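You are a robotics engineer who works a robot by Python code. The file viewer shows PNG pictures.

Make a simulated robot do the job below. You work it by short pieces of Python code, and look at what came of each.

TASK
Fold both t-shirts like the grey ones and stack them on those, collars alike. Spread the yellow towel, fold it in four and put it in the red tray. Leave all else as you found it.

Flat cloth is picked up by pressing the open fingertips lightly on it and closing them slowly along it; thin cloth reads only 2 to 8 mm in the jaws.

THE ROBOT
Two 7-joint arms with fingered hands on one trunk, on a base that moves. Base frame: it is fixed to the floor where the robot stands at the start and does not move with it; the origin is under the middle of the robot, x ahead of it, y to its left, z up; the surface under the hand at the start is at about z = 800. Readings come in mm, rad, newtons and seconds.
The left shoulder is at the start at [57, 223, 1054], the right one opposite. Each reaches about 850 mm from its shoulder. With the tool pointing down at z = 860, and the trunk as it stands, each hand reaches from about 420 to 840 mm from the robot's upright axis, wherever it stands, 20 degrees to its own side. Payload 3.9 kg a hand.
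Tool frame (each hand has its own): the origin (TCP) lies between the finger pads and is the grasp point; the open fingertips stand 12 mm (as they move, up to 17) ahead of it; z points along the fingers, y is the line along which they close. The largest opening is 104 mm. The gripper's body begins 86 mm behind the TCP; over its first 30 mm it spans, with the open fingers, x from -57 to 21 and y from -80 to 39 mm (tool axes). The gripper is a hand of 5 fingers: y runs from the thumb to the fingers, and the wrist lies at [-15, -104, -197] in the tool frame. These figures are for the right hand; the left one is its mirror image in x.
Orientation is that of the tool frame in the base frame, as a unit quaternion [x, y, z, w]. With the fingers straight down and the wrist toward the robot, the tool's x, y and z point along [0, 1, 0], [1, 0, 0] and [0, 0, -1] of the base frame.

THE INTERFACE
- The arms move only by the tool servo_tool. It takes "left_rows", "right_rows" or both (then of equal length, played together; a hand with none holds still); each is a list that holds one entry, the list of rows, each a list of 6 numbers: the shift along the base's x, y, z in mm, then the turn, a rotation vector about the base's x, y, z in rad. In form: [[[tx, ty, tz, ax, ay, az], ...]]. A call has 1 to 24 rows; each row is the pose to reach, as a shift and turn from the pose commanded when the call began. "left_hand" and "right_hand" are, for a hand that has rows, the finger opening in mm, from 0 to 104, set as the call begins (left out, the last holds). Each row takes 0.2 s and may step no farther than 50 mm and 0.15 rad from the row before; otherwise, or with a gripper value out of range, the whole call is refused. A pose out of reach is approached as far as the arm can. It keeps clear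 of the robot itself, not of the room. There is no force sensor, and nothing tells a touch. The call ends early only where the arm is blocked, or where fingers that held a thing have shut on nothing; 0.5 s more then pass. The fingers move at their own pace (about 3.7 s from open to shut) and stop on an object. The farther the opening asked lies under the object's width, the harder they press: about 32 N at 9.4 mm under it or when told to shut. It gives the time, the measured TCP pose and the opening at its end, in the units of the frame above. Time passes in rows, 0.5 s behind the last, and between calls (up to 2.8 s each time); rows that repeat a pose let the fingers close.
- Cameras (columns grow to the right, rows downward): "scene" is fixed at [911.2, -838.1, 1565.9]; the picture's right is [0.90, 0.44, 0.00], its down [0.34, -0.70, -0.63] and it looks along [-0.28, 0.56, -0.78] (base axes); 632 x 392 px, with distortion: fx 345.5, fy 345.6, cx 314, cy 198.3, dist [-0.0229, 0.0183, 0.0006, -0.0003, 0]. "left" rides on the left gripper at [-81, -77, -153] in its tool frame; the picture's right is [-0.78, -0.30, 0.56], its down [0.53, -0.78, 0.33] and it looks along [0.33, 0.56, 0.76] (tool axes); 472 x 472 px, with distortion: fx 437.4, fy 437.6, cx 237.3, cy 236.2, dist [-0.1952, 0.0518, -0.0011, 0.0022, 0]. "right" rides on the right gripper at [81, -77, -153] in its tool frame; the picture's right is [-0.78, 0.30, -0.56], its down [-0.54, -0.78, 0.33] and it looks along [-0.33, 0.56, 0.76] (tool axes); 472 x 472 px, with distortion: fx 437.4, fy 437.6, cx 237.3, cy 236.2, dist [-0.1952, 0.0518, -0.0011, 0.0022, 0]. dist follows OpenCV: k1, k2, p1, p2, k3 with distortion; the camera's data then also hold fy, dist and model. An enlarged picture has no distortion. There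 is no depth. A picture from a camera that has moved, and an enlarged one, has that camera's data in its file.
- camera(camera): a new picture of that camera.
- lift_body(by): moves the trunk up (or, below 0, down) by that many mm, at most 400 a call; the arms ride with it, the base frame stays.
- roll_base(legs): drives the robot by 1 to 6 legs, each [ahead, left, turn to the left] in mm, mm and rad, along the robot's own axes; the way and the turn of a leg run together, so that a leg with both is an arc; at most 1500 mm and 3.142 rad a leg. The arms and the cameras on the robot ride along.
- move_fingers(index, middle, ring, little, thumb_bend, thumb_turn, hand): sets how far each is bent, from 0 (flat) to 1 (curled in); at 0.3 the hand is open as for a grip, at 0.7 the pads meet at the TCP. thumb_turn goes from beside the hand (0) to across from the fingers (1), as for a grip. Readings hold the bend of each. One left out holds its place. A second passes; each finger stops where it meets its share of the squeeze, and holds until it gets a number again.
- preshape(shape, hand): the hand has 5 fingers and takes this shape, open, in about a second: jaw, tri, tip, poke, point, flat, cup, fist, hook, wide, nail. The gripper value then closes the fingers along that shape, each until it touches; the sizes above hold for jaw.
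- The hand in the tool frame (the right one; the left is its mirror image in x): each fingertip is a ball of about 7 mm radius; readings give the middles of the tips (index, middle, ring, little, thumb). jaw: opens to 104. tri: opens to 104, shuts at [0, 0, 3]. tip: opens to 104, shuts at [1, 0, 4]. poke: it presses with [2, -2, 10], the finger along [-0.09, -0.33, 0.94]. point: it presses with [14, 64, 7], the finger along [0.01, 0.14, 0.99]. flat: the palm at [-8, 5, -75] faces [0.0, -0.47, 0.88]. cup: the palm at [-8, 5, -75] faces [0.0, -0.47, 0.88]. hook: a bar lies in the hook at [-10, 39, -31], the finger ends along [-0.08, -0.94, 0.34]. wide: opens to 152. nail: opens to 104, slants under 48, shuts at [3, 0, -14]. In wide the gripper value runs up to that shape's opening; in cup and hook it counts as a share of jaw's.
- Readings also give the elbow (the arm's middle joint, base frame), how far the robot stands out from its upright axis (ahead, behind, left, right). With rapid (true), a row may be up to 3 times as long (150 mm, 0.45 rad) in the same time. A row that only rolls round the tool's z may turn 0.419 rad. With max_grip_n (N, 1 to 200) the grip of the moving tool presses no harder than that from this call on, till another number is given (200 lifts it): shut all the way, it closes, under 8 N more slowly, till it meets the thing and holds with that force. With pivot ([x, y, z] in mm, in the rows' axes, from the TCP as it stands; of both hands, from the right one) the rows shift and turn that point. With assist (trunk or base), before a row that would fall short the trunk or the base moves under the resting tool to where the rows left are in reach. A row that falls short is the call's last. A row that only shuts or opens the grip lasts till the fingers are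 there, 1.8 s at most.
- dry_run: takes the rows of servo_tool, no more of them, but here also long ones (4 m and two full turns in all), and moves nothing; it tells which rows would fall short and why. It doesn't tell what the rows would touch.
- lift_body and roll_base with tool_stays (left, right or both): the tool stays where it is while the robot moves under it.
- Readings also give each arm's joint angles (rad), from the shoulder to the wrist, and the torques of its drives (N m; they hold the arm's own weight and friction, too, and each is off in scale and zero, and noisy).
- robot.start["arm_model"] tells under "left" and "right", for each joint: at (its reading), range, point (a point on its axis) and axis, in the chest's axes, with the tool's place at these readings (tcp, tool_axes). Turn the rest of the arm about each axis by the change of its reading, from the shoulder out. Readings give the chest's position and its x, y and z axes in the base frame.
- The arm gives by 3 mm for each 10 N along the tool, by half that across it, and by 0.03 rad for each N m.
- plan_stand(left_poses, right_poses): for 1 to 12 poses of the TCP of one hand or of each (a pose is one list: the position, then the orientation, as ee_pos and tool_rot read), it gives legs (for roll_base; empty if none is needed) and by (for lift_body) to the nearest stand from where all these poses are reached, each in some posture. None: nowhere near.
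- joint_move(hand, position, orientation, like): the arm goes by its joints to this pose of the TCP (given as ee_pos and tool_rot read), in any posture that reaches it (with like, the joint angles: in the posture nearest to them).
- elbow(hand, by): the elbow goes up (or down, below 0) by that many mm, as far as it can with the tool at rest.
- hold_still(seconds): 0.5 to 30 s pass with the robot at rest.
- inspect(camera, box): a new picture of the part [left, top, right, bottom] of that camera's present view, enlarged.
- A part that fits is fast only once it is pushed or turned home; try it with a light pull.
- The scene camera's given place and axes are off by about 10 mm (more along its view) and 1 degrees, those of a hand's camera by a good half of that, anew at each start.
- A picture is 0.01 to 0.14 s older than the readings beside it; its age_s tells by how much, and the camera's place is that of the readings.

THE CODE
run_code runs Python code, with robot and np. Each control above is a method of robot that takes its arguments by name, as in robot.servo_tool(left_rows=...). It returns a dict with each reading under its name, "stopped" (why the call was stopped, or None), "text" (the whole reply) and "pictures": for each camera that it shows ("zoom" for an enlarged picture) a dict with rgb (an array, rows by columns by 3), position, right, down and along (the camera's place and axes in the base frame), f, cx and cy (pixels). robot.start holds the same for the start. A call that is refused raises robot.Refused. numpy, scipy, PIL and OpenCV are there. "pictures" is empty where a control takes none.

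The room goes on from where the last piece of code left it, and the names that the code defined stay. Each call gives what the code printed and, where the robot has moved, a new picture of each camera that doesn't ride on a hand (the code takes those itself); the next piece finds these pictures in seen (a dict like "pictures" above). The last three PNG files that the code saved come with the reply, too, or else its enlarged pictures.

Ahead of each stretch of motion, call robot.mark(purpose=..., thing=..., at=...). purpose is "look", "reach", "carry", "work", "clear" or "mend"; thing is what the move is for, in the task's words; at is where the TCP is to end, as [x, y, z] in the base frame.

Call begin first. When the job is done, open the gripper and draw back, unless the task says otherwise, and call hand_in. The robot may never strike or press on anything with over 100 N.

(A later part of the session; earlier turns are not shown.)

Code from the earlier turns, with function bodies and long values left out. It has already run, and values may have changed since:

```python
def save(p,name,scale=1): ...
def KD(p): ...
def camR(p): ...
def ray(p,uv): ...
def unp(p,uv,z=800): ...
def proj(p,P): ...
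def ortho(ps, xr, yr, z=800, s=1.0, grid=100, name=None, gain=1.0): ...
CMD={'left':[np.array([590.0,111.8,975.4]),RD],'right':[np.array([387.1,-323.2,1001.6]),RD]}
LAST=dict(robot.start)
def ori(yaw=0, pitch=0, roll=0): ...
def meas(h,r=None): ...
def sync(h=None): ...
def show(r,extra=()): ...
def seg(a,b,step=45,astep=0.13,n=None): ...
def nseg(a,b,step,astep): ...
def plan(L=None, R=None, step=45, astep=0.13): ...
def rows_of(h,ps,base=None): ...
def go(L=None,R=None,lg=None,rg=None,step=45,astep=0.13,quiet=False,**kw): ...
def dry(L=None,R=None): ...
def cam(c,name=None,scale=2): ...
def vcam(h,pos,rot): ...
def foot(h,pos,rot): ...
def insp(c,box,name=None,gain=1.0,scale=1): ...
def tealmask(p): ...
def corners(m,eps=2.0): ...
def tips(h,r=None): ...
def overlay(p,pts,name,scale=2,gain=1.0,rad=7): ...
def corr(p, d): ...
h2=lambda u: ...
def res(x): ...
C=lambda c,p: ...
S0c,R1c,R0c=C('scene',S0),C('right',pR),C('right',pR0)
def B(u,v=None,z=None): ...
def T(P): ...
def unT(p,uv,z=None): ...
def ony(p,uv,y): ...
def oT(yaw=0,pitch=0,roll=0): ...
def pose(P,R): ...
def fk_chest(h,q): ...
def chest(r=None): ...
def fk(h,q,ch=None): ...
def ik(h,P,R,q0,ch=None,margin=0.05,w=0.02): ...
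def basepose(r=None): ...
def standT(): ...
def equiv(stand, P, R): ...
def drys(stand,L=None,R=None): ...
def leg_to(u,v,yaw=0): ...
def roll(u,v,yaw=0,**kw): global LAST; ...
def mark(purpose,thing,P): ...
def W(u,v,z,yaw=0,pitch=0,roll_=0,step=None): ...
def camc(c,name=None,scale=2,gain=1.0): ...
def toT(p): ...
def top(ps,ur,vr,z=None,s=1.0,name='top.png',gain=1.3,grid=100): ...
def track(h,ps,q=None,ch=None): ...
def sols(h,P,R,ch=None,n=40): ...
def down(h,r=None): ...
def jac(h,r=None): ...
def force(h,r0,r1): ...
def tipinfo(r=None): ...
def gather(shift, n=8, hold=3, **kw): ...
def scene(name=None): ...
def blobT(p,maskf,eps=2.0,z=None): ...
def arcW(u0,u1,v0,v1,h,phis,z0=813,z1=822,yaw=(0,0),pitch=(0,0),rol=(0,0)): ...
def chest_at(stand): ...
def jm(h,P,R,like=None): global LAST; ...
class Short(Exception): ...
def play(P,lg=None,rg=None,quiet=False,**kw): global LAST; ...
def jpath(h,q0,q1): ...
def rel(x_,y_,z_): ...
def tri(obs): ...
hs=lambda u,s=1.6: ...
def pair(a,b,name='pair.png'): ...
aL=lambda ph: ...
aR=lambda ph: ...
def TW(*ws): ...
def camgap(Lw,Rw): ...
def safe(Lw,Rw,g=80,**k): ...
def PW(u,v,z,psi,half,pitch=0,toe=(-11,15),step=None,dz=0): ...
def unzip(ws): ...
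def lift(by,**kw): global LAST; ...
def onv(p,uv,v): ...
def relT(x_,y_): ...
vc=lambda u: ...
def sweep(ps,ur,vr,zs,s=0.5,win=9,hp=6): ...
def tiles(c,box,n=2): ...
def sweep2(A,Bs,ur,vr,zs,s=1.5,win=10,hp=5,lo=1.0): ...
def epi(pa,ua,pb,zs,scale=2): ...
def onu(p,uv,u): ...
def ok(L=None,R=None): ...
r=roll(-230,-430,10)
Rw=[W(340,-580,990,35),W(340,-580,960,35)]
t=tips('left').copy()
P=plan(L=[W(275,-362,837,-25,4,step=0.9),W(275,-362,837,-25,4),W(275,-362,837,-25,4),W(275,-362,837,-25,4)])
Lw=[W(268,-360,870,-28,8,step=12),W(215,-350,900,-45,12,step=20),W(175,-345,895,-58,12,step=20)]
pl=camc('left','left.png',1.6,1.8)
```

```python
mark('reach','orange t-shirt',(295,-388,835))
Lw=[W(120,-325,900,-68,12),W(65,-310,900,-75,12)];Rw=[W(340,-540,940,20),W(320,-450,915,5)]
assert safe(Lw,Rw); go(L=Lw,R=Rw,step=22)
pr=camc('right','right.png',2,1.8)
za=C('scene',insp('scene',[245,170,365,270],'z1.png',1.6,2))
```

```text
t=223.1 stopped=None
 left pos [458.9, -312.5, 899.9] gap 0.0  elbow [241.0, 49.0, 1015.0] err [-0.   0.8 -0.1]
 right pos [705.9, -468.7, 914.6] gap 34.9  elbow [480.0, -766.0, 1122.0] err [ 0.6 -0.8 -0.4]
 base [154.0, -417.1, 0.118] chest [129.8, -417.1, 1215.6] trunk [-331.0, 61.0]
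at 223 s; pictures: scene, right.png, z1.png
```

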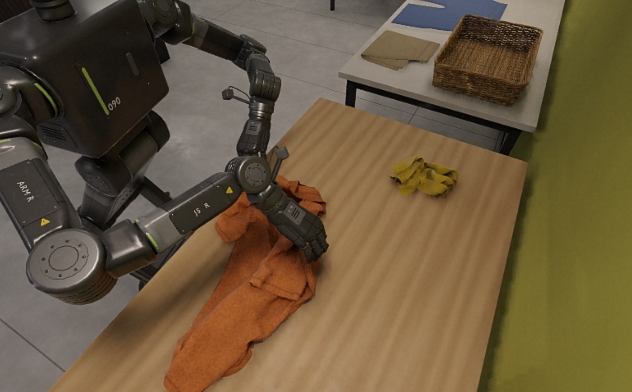

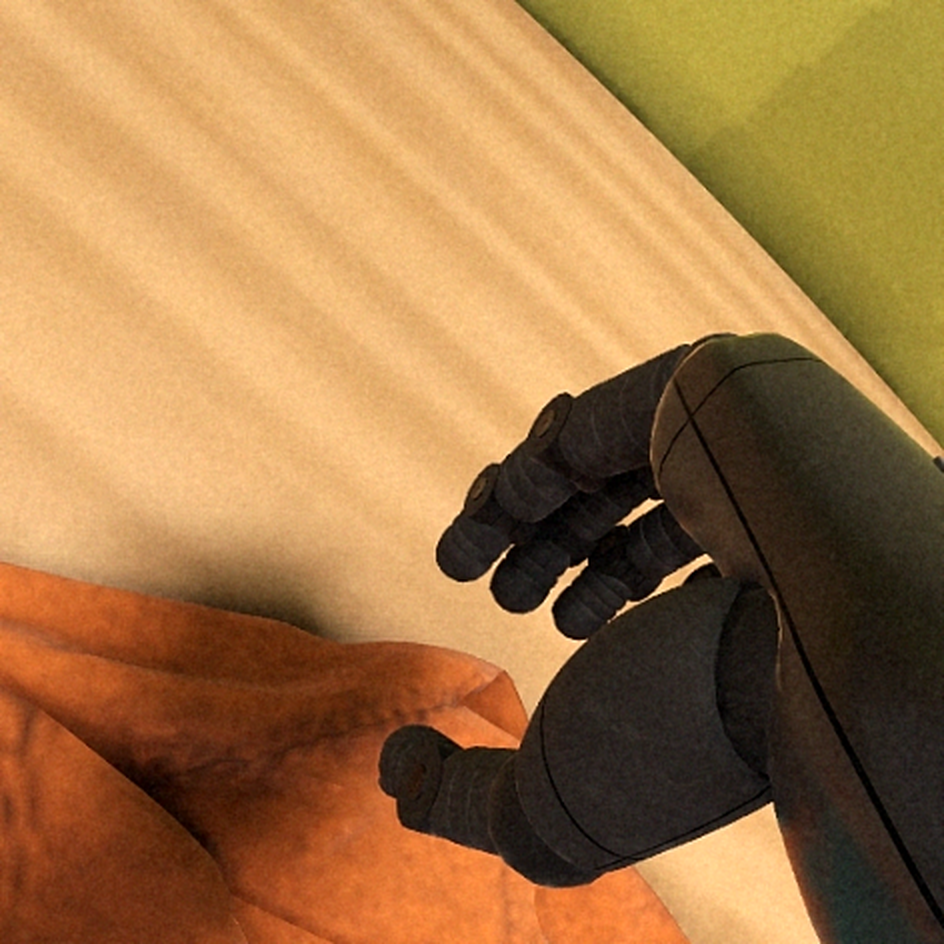

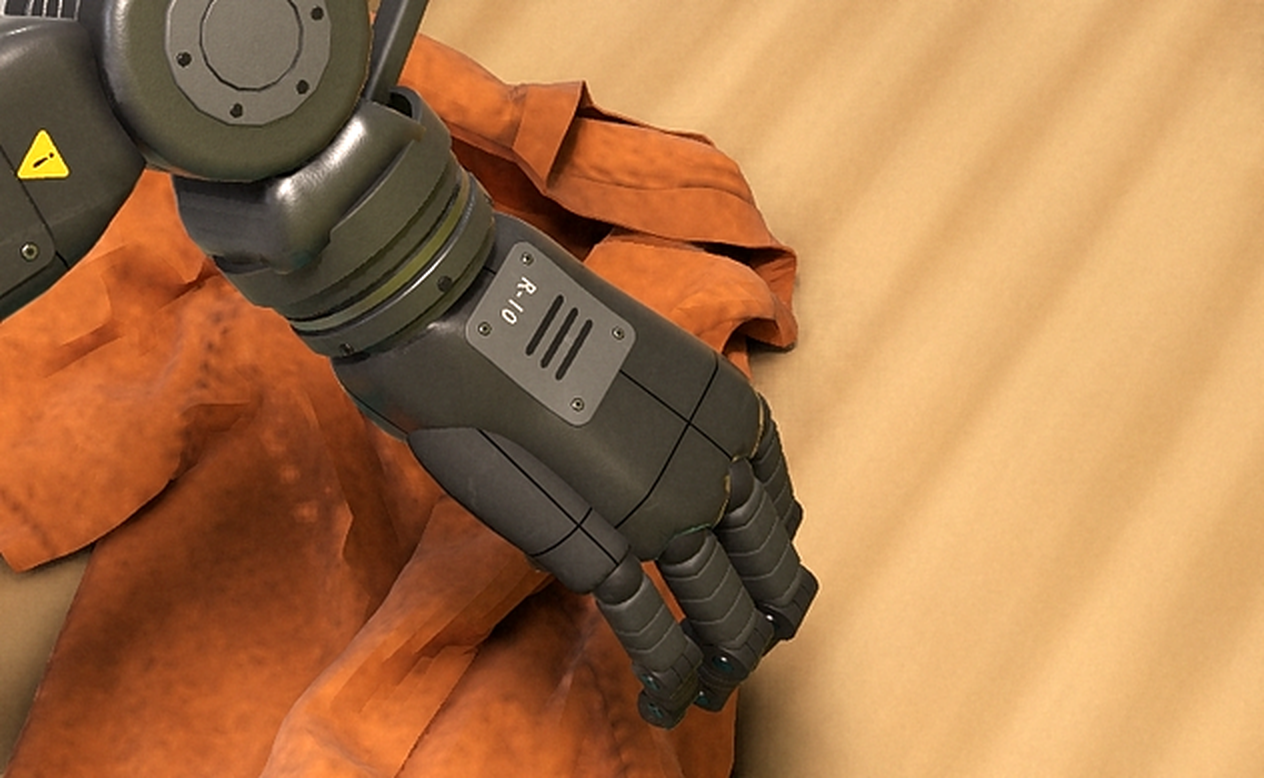

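```python
prA=pr; print(unT(pr,h2([(38,708),(10,850),(215,865)]),838).round())
c=unT(pr,h2([(38,708)]),838)[0]
Rw=[W(c[0]-12,c[1]+2,885,-5)]
assert safe([tuple(CMD['left'])],Rw); go(R=Rw,step=22)
pr=camc('right'); t=tips('right').copy(); t[:,2]-=50; overlay(pr,t,'right.png',2,1.8); print(T(t).round())
za=C('scene',insp('scene',[265,190,345,260],'z1.png',1.6,2))
```

```text
[[ 274. -387.  838.]
 [ 242. -401.  838.]
 [ 264. -448.  838.]]
t=224.9 stopped=None
 left pos [458.7, -312.6, 900.0] gap 0.0  elbow [241.1, 48.0, 1016.0] err [-0.2  0.7  0. ]
 right pos [651.6, -400.1, 884.9] gap 34.9  elbow [490.0, -699.0, 1091.0] err [ 0.2 -0.3 -0.1]
 base [154.0, -417.1, 0.118] chest [129.4, -416.5, 1217.3] trunk [-331.0, 61.0]
[[ 288. -382.  831.]
 [ 287. -398.  831.]
 [ 286. -415.  835.]
 [ 286. -431.  847.]
 [ 237. -383.  832.]]
at 225 s; pictures: scene, right.png, z1.png
```

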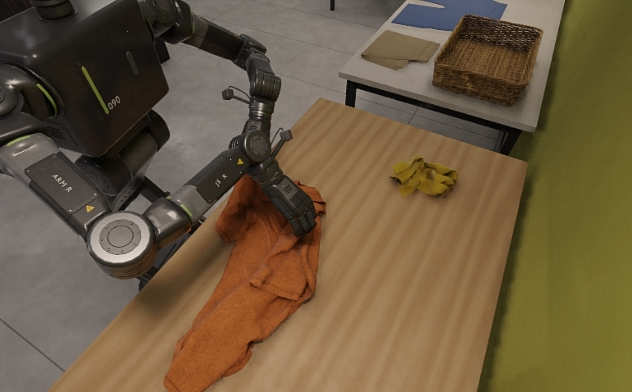

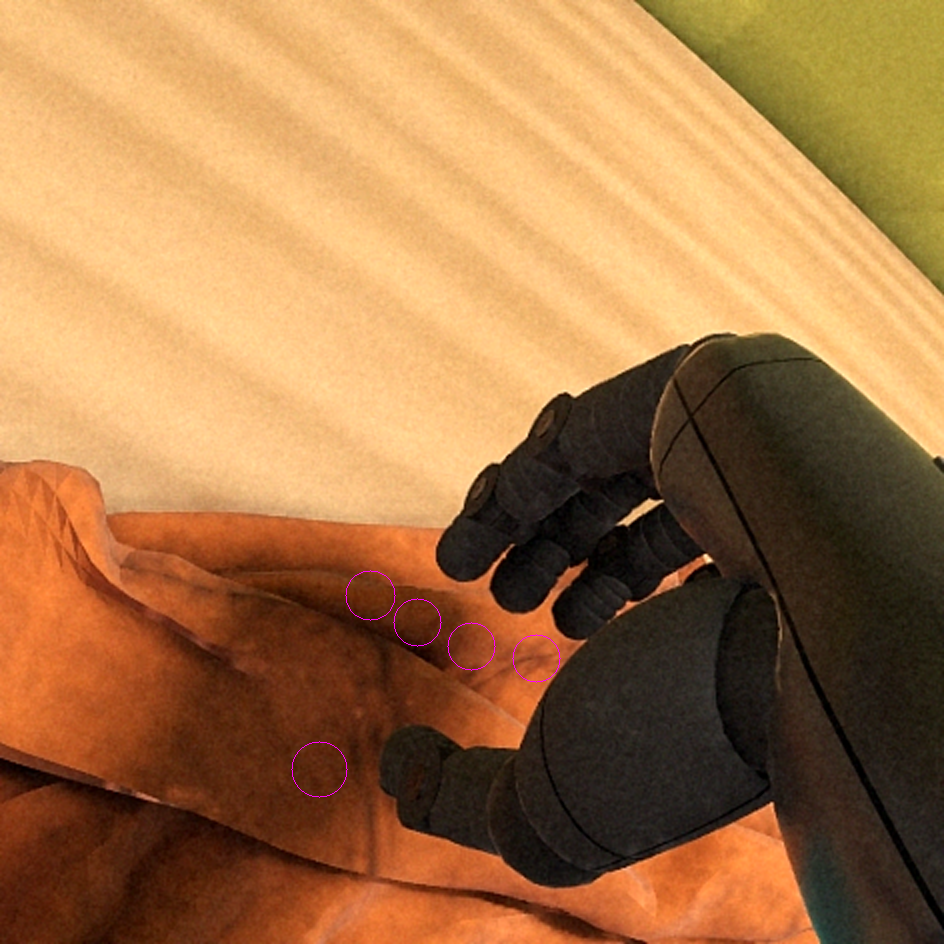

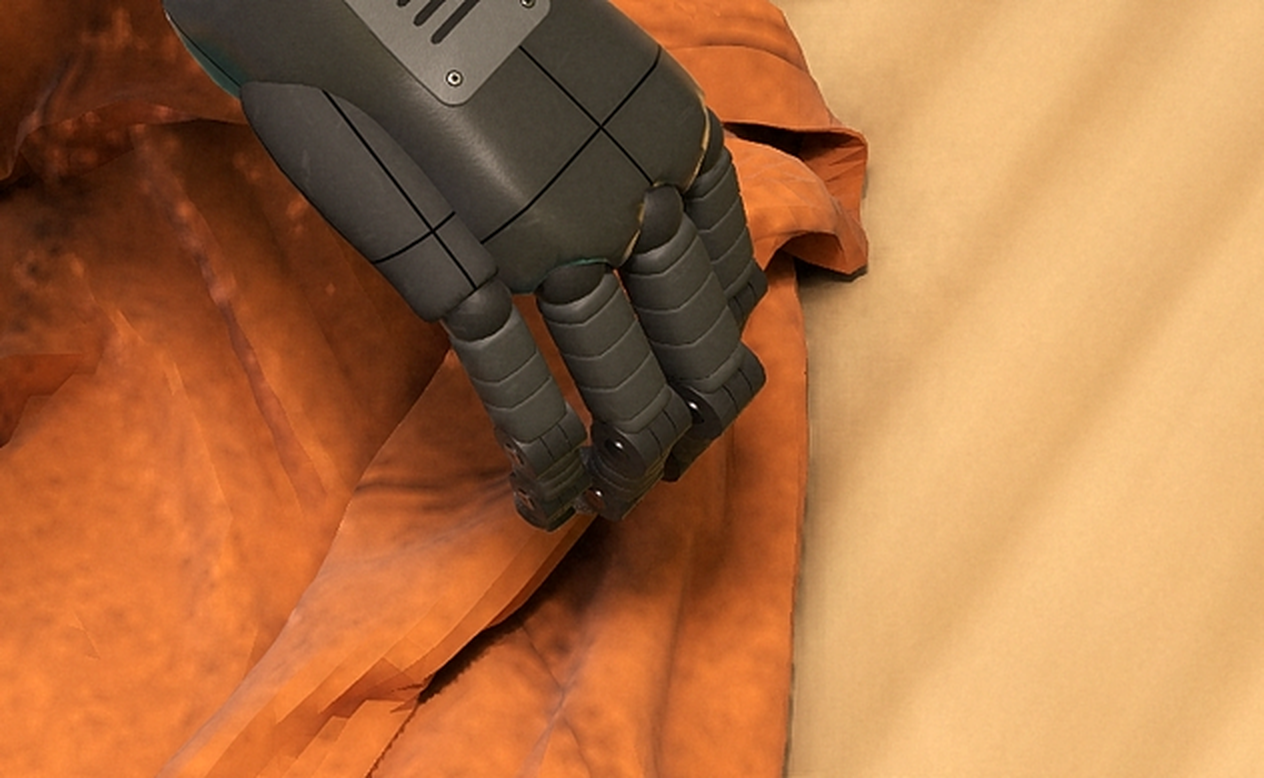

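```python
e1,res1=tri([(prA,h2((38,708))),(pr,h2((380,640)))]); e2,res2=tri([(pr,h2((375,877))),(za,h2((352,490)))]); print(e1,res1,e2,res2)
```

```text
[ 274.8 -387.1  835.9] [0.3, 0.3] [ 217.1 -409.8  825.4] [0.3, 0.3]
at 225 s; pictures: none, as the robot has not moved
```

```python
go(R=[W(267,-387,835,-5)],step=14,quiet=True)
r=gather({'right':0},n=6,hold=3,quiet=True); tipinfo()
mark('work','orange t-shirt',(470,-380,1000))
Lw=[W(65,-310,905,-75,12),W(90,-330,960,-72,18),W(115,-370,1020,-68,25)];Rw=[W(275,-386,865,0,3,step=12),W(360,-380,950,22,14,step=25),W(450,-370,1020,42,25,step=25)]
assert safe(Lw,Rw); go(L=Lw,R=Rw)
pr=camc('right','right.png',1.6,1.8);pl=camc('left','left.png',1.6,1.8);pair('left.png','right.png')
za=C('scene',insp('scene',[130,100,450,391],'z1.png',1.5,2))
```

```text
left tcp [  64.9 -309.5  900. ] tips z [889.4 889.  893.8 906.1 888.8] bend [0.69, 0.7, 0.72, 0.72, 0.7, 1.0] gap 0.0 tq [9.65, 4.26, 5.56, 3.46, 0.41, 0.84, 0.01]
right tcp [ 266.8 -387.8  834.7] tips z [824.  822.2 827.3 839.4 823. ] bend [0.69, 0.7, 0.72, 0.72, 0.7, 1.0] gap 0.0 tq [15.21, -1.66, 5.47, 1.79, -0.63, -0.18, -0.04]
t=233.0 stopped=None
 left pos [505.5, -376.2, 1020.5] gap 0.0  elbow [302.0, 12.0, 1015.0] err [ 0.2 -0.1  0.5]
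 right pos [840.3, -397.0, 1019.7] gap 0.0  elbow [503.0, -741.0, 1183.0] err [ 0.6 -1.3 -0.3]
 base [154.0, -417.2, 0.118] chest [130.4, -417.5, 1215.8] trunk [-331.0, 61.0]
at 234 s; pictures: scene, left.png, pair.png, z1.png
```

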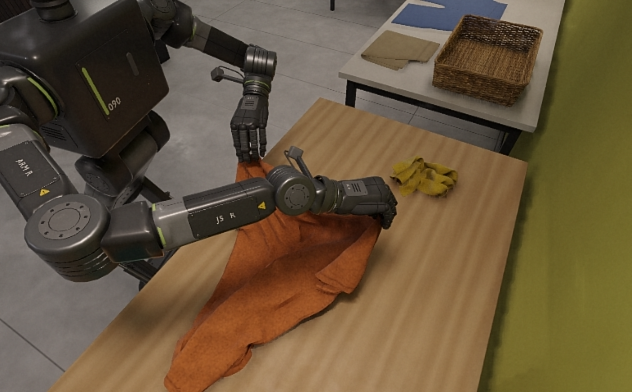

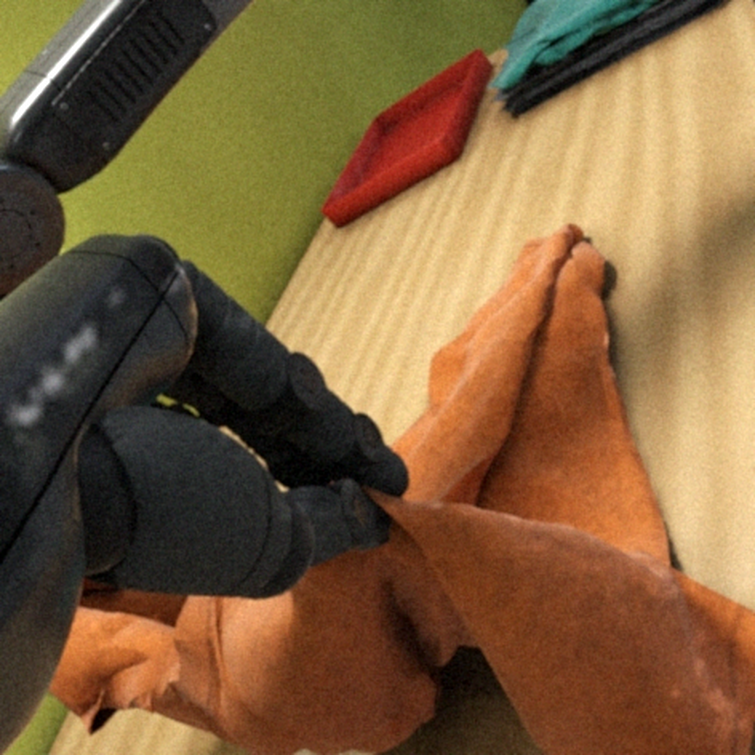

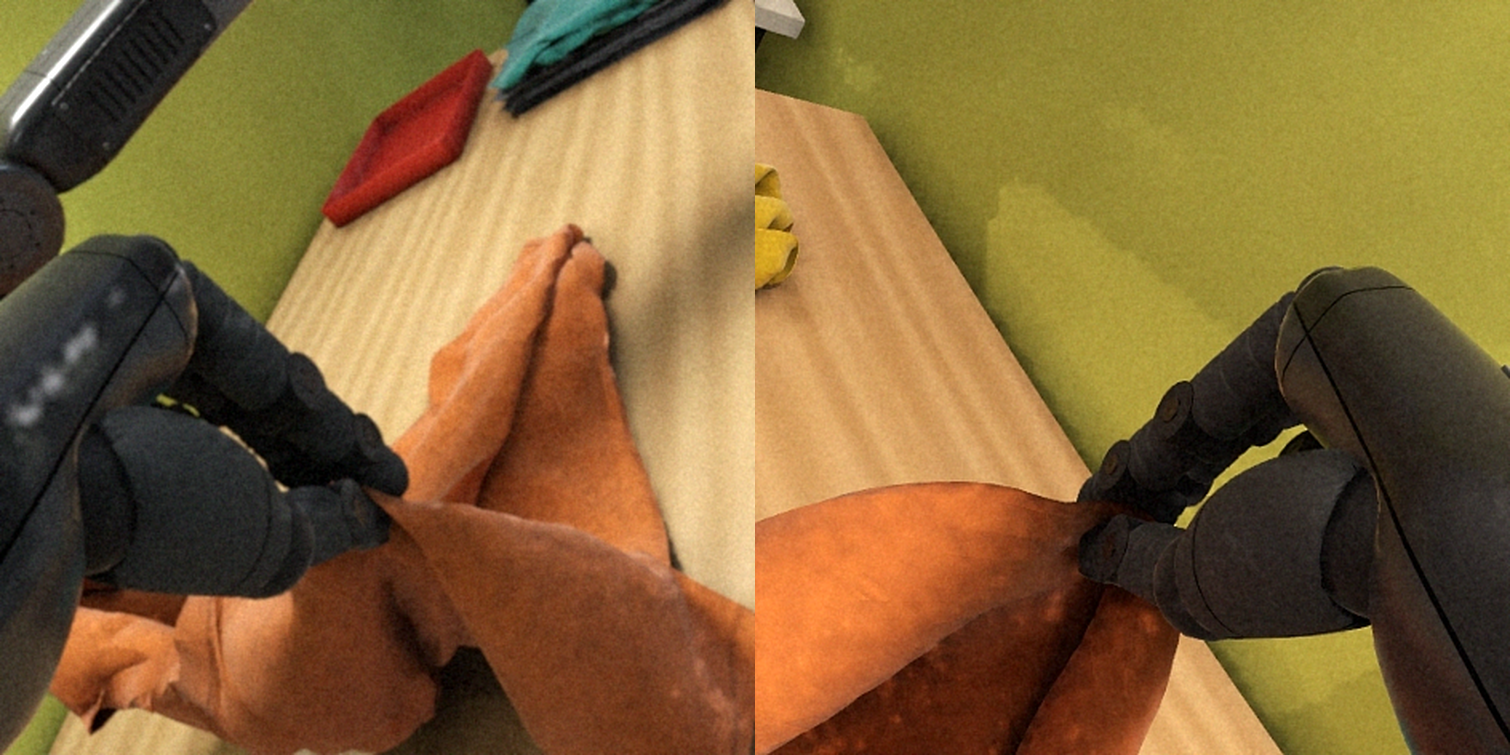

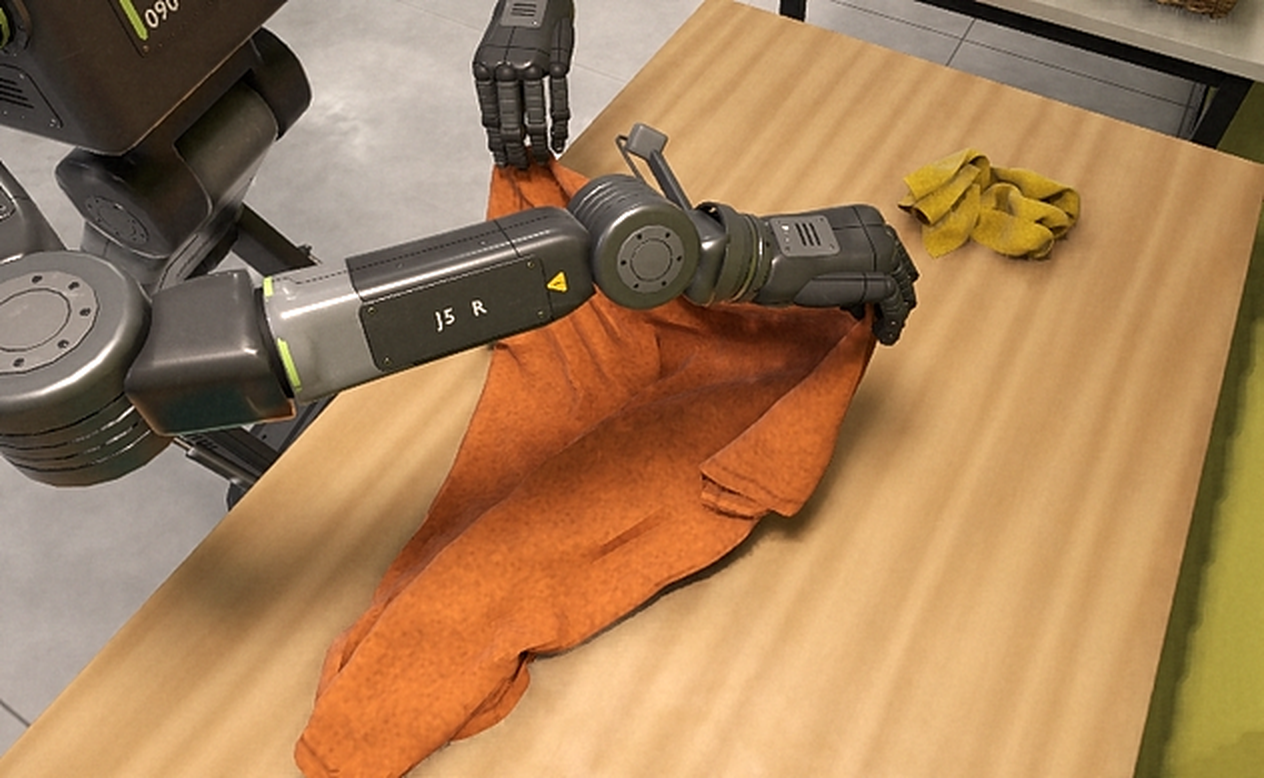

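```python
mark('work','orange t-shirt',(490,-470,1490))
Lw=[W(108,-420,1250,-64,42),W(102,-460,1490,-60,60)];Rw=[W(475,-420,1250,45,42),W(487,-460,1490,45,60)]
assert safe(Lw,Rw); go(L=Lw,R=Rw,step=36)
print(LAST['left_joint angles'],LAST['right_joint angles'])
pr=camc('right','right.png',1.6,1.8);pl=camc('left','left.png',1.6,1.8);pair('left.png','right.png')
za=C('scene',insp('scene',[100,0,500,330],'z1.png',1.5,2))
```

```text
t=238.1 stopped=None
 left pos [486.9, -465.1, 1490.2] gap 0.0  elbow [453.0, -93.0, 1252.0] err [-0.2  0.1  0.2]
 right pos [871.5, -489.1, 1489.8] gap 0.0  elbow [487.0, -741.0, 1319.0] err [ 0.1 -1.4 -0.2]
 base [154.0, -417.1, 0.118] chest [131.2, -418.4, 1214.2] trunk [-331.0, 61.0]
[1.649, 0.218, -0.51, 1.946, 1.18, -1.07, 0.56] [1.916, 0.496, -1.11, 0.848, 1.85, -0.574, -0.377]
at 240 s; pictures: scene, left.png, pair.png, z1.png
```

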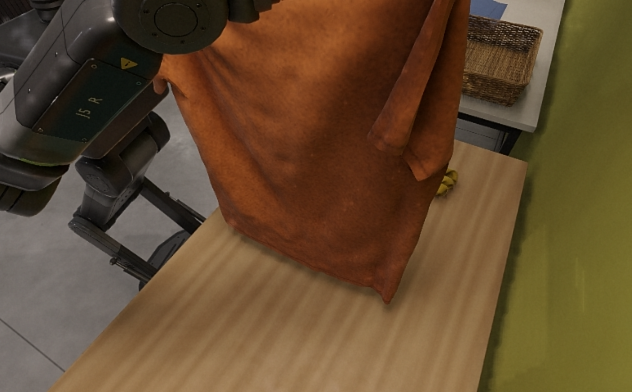

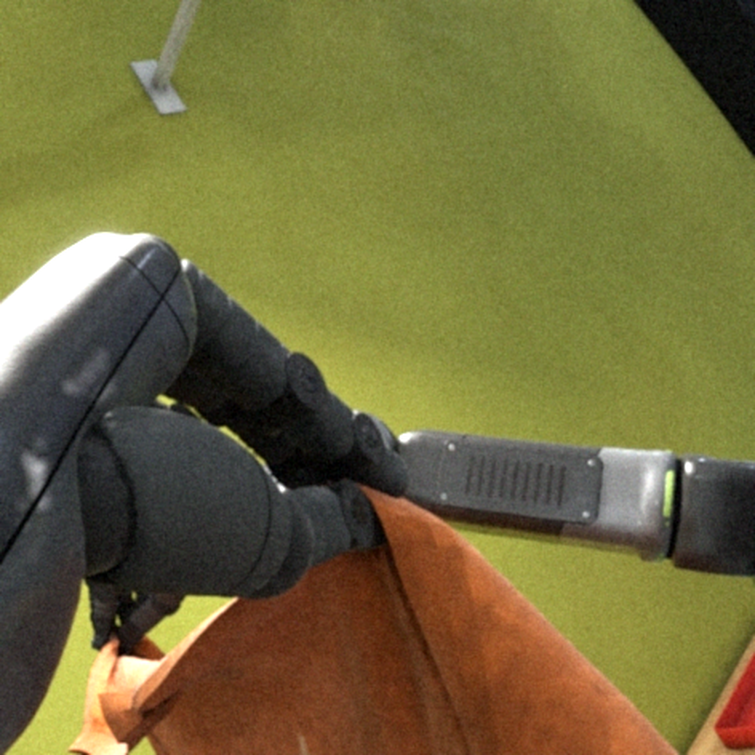

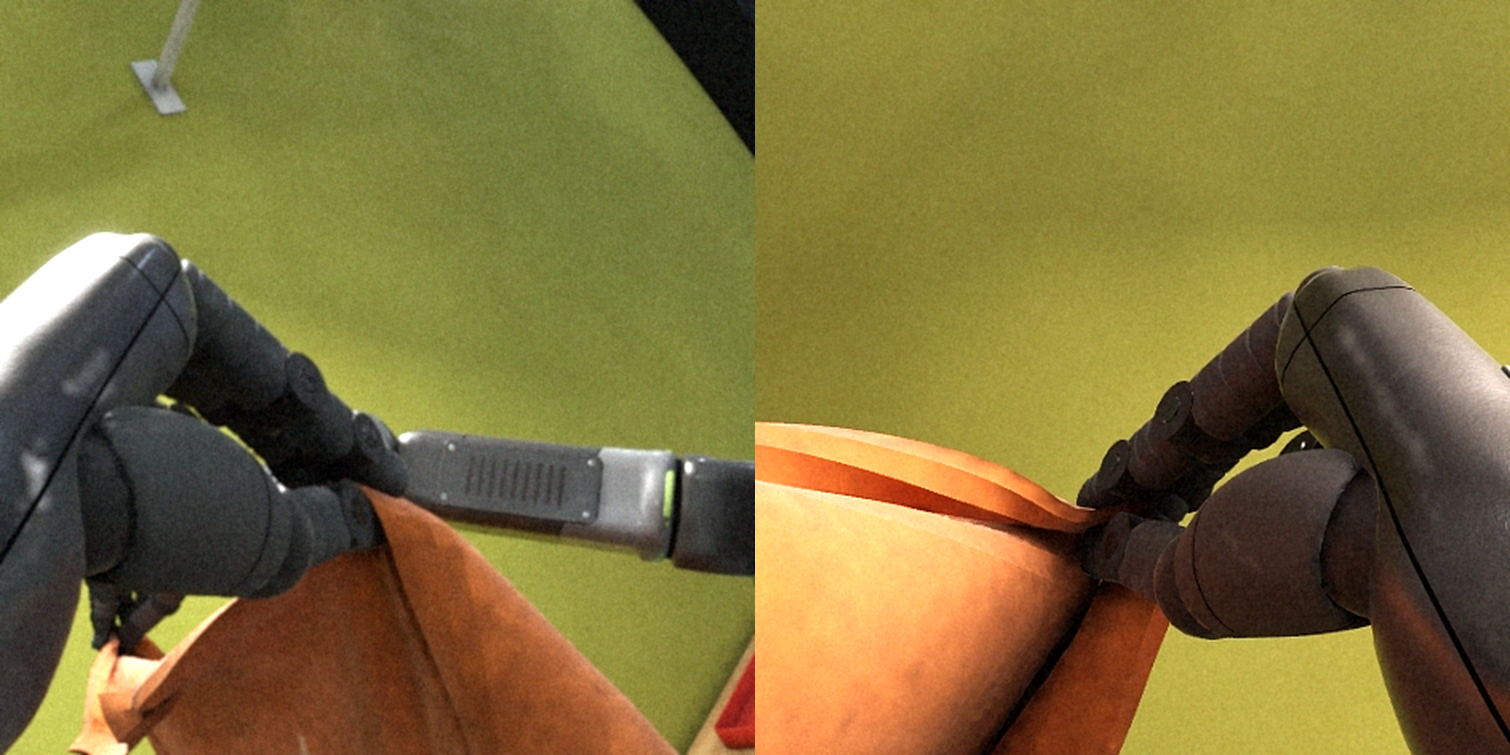

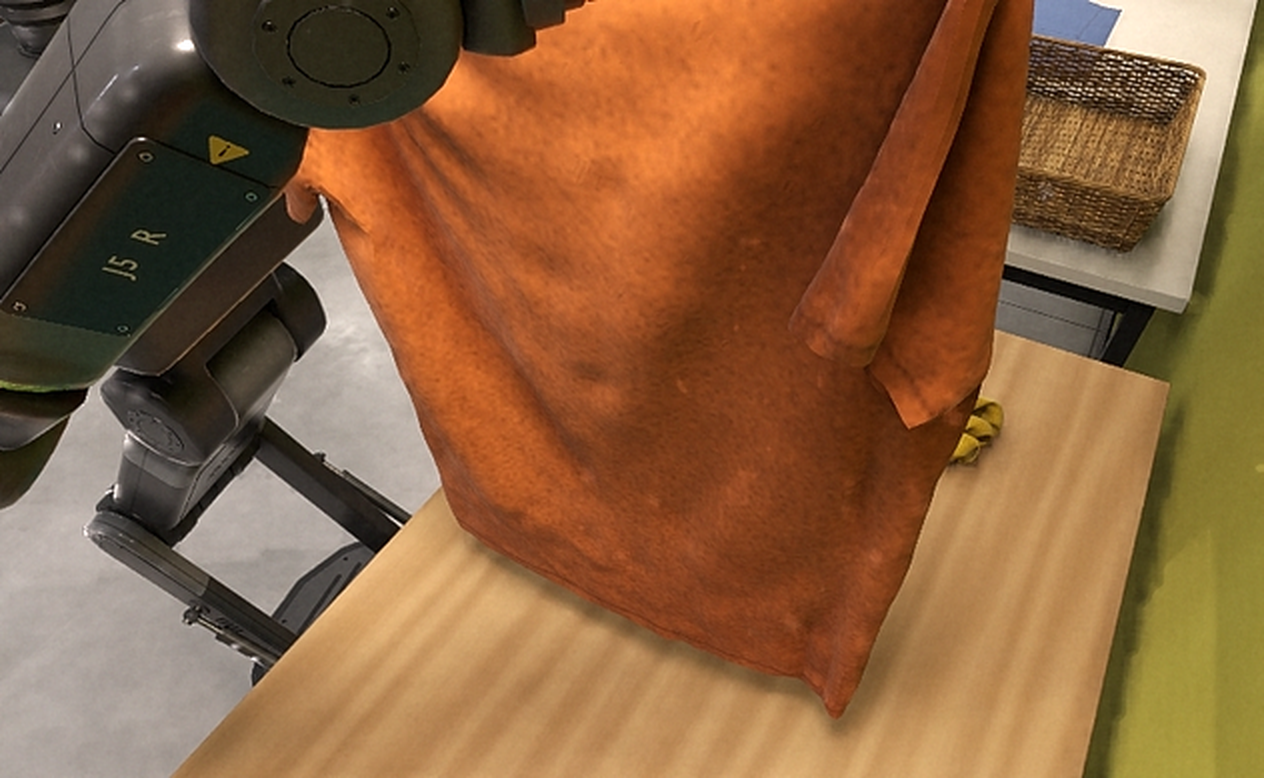

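```python
sc=scene()
for v_ in(-440,-460,-490): print(onv(sc,[(228,222),(300,258),(375,287),(388,302)],v_).round().tolist())
p1=[(W(102,-1010,1480,-70,60),W(492,-1010,1480,45,60)),(W(102,-1000,1440,-72,58),W(492,-1000,1440,47,58)),(W(102,-850,1300,-76,48),W(492,-850,1300,52,48)),(W(102,-700,1150,-78,40),W(492,-700,1150,55,40))]
Lw,Rw=unzip(p1)
for st in((-235,-900,10),(-240,-880,5)): drys(st,L=TW(*Lw),R=TW(*Rw))
```

```text
[[70.0, -440.0, 818.0], [296.0, -440.0, 813.0], [493.0, -440.0, 848.0], [531.0, -440.0, 807.0]]
[[96.0, -460.0, 860.0], [309.0, -460.0, 855.0], [496.0, -460.0, 888.0], [532.0, -460.0, 850.0]]
[[135.0, -490.0, 922.0], [330.0, -490.0, 918.0], [501.0, -490.0, 948.0], [533.0, -490.0, 913.0]]
(-235, -900, 10) every row is in reach
(-240, -880, 5) every row is in reach
at 241 s; pictures: scene
```

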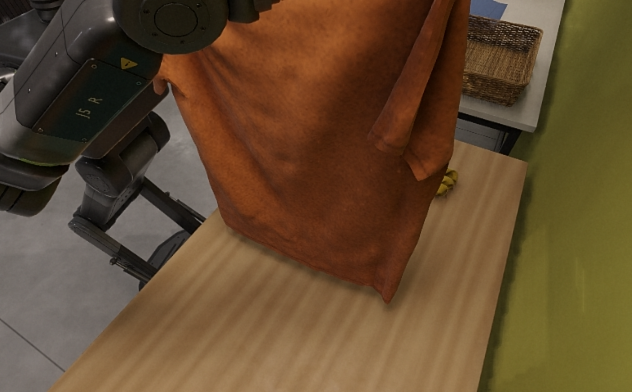

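```python
mark('work','orange t-shirt',(492,-385,825))
r=roll(-232,-940,10); assert not r['stopped']
print([T(CMD[h][0]).round() for h in CMD])
p1=[(W(101,-1065,1480,-70,60),W(494,-1065,1480,45,60)),(W(101,-1055,1440,-72,58),W(494,-1055,1440,47,58)),(W(101,-1010,1405,-73,56),W(494,-1010,1405,48,56)),(W(101,-870,1272,-76,48),W(494,-870,1272,52,48)),(W(101,-730,1138,-78,40),W(494,-730,1138,55,40))]
Lw,Rw=unzip(p1); assert safe(Lw,Rw)
go(L=Lw,R=Rw,step=28)
pr=camc('right','right.png',1.6,1.8);pl=camc('left','left.png',1.6,1.8);pair('left.png','right.png')
```

```text
t=244.1 stopped=None
 left pos [458.4, -974.1, 1490.1] gap 0.0  elbow [425.0, -605.0, 1251.0] err [0. 0. 0.]
 right pos [842.6, -998.2, 1490.2] gap 0.0  elbow [458.0, -1252.0, 1319.0] err [0. 0. 0.]
 base [124.3, -928.7, 0.114] chest [102.5, -929.1, 1214.2] trunk [-328.0, 63.0]
stand (array([-233. , -943.9]), np.float64(9.88))
[array([ 103., -970., 1490.]), array([ 488., -971., 1490.])]
t=250.1 stopped=None
 left pos [469.5, -735.1, 1137.8] gap 0.0  elbow [212.0, -428.0, 1066.0] err [-0.8 -0.4 -0.2]
 right pos [862.6, -758.4, 1137.9] gap 0.0  elbow [488.0, -1092.0, 1191.0] err [-0.  -0.8 -0.1]
 base [124.3, -928.7, 0.114] chest [102.1, -927.9, 1214.4] trunk [-328.0, 63.0]
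at 251 s; pictures: scene, right.png, left.png, pair.png
```

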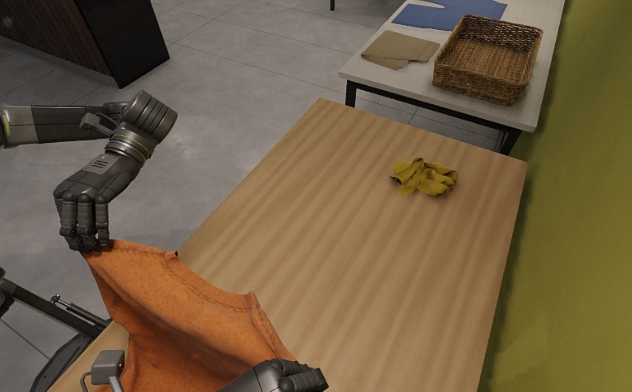

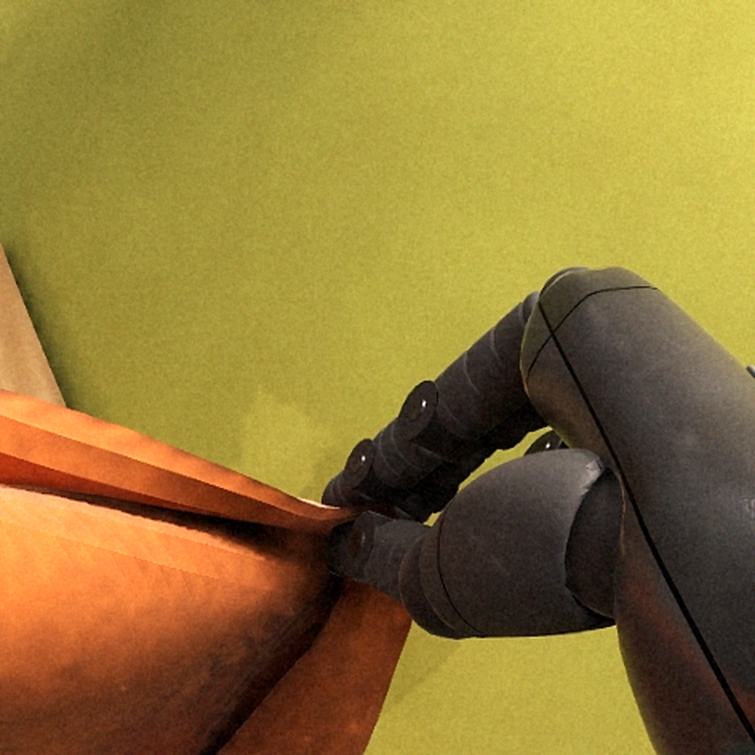

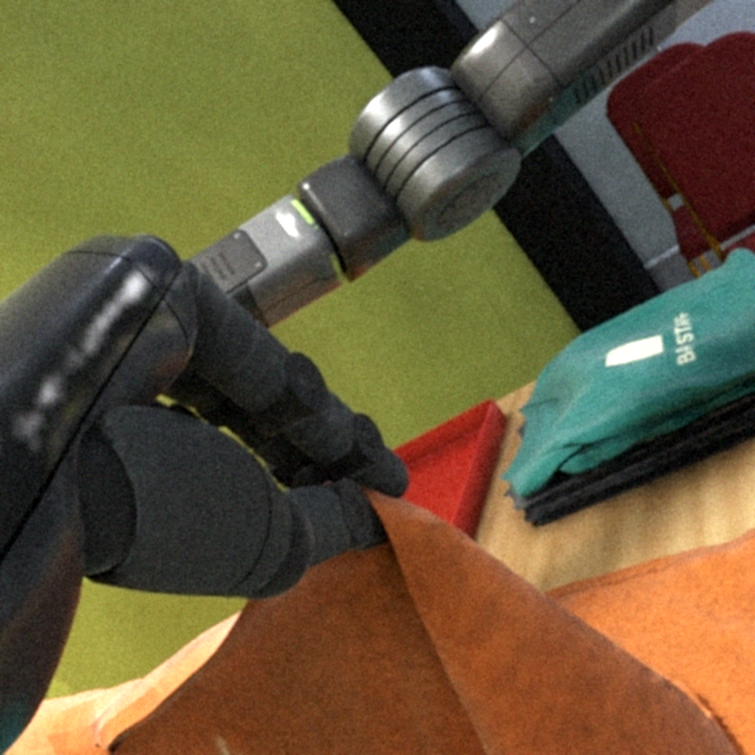

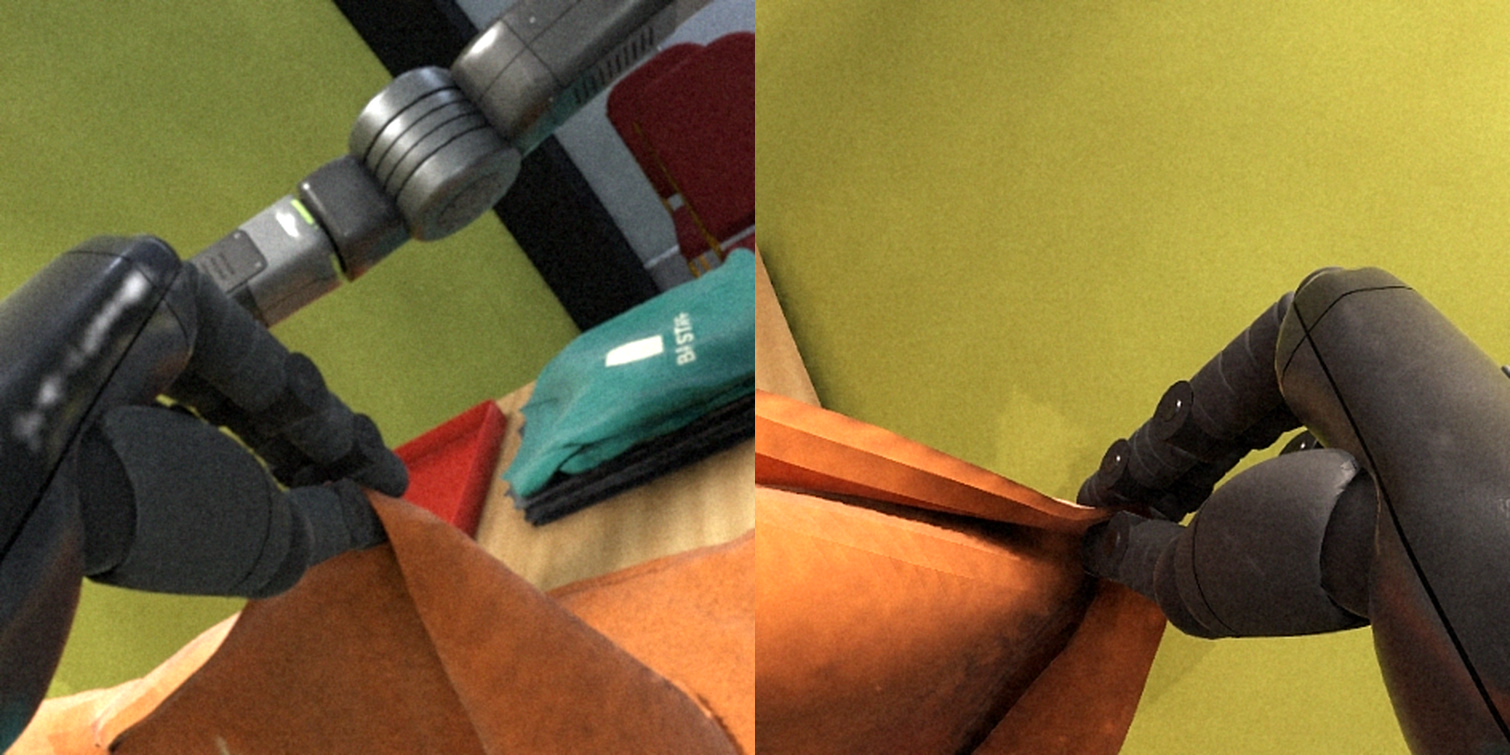

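```python
r=lift(-150,tool_stays='both'); assert not r['stopped']
st=(-205,-610,10)
p2=[(W(101,-730,1138,-78,40),W(494,-730,1138,55,40)),(W(101,-560,985,-78,28),W(494,-560,985,62,28)),(W(101,-440,880,-78,18),W(494,-440,880,66,18)),(W(101,-385,832,-78,10),W(494,-385,832,68,10))]
Lw,Rw=unzip(p2); drys(st,L=TW(*Lw),R=TW(*Rw))
```

```text
t=256.7 stopped=None
 left pos [469.3, -735.2, 1138.5] gap 0.0  elbow [305.0, -415.0, 984.0] err [0. 0. 0.]
 right pos [861.7, -758.6, 1139.4] gap 0.0  elbow [526.0, -1121.0, 1127.0] err [0. 0. 0.]
 base [124.3, -928.7, 0.114] chest [144.6, -923.2, 1059.9] trunk [-178.0, 213.0]
 chest axes [[0.9798, 0.1138, -0.1645], [-0.1156, 0.9933, -0.0015], [0.1633, 0.0205, 0.9864]]
[array([ 100. , -730.6, 1138.5]), array([ 493.1, -731. , 1139.4])]
(-205, -610, 10) right hand would fall short: row 4 (row 4: the arm is stretched; short by 13.0 mm and 0.017 rad; the last pose is in reach with the trunk moved by -150.0 mm; with assist the robot looks for a place from which the rows are in reach)
at 257 s; pictures: scene
```

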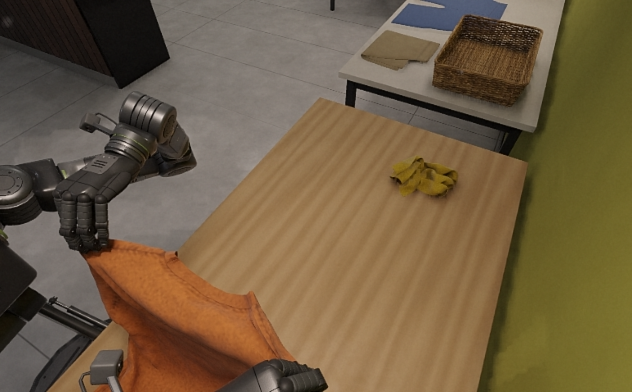

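```python
r=roll(-200,-605,10,tool_stays='both'); assert not r['stopped']
p2=[(W(101,-560,985,-78,28),W(494,-560,985,55,28)),(W(101,-440,880,-78,18),W(494,-440,880,55,18)),(W(101,-385,834,-78,10),W(494,-385,834,55,10))]
Lw,Rw=unzip(p2); assert safe(Lw,Rw)
go(L=Lw,R=Rw,step=28)
pr=camc('right','right.png',1.6,1.8);pl=camc('left','left.png',1.6,1.8);pair('left.png','right.png')
za=C('scene',insp('scene',[110,150,470,391],'z1.png',1.5,2))
```

```text
t=265.0 stopped=None
 left pos [470.7, -735.1, 1137.7] gap 0.0  elbow [522.0, -269.0, 1079.0] err [0. 0. 0.]
 right pos [862.6, -758.7, 1137.5] gap 0.0  elbow [498.0, -1028.0, 1076.0] err [0. 0. 0.]
 base [178.2, -586.4, 0.119] chest [197.1, -588.0, 1060.2] trunk [-178.0, 213.0]
stand (array([-199.3, -599.1]), np.float64(10.17))
t=269.9 stopped=None
 left pos [491.9, -389.8, 834.4] gap 0.0  elbow [266.1, -44.0, 991.0] err [1.4 0.4 0.4]
 right pos [883.0, -410.9, 833.9] gap 0.0  elbow [578.0, -727.0, 1025.0] err [ 0.2  2.3 -0.1]
 base [178.2, -586.5, 0.119] chest [196.4, -584.7, 1060.9] trunk [-178.0, 213.0]
at 270 s; pictures: scene, left.png, pair.png, z1.png
```

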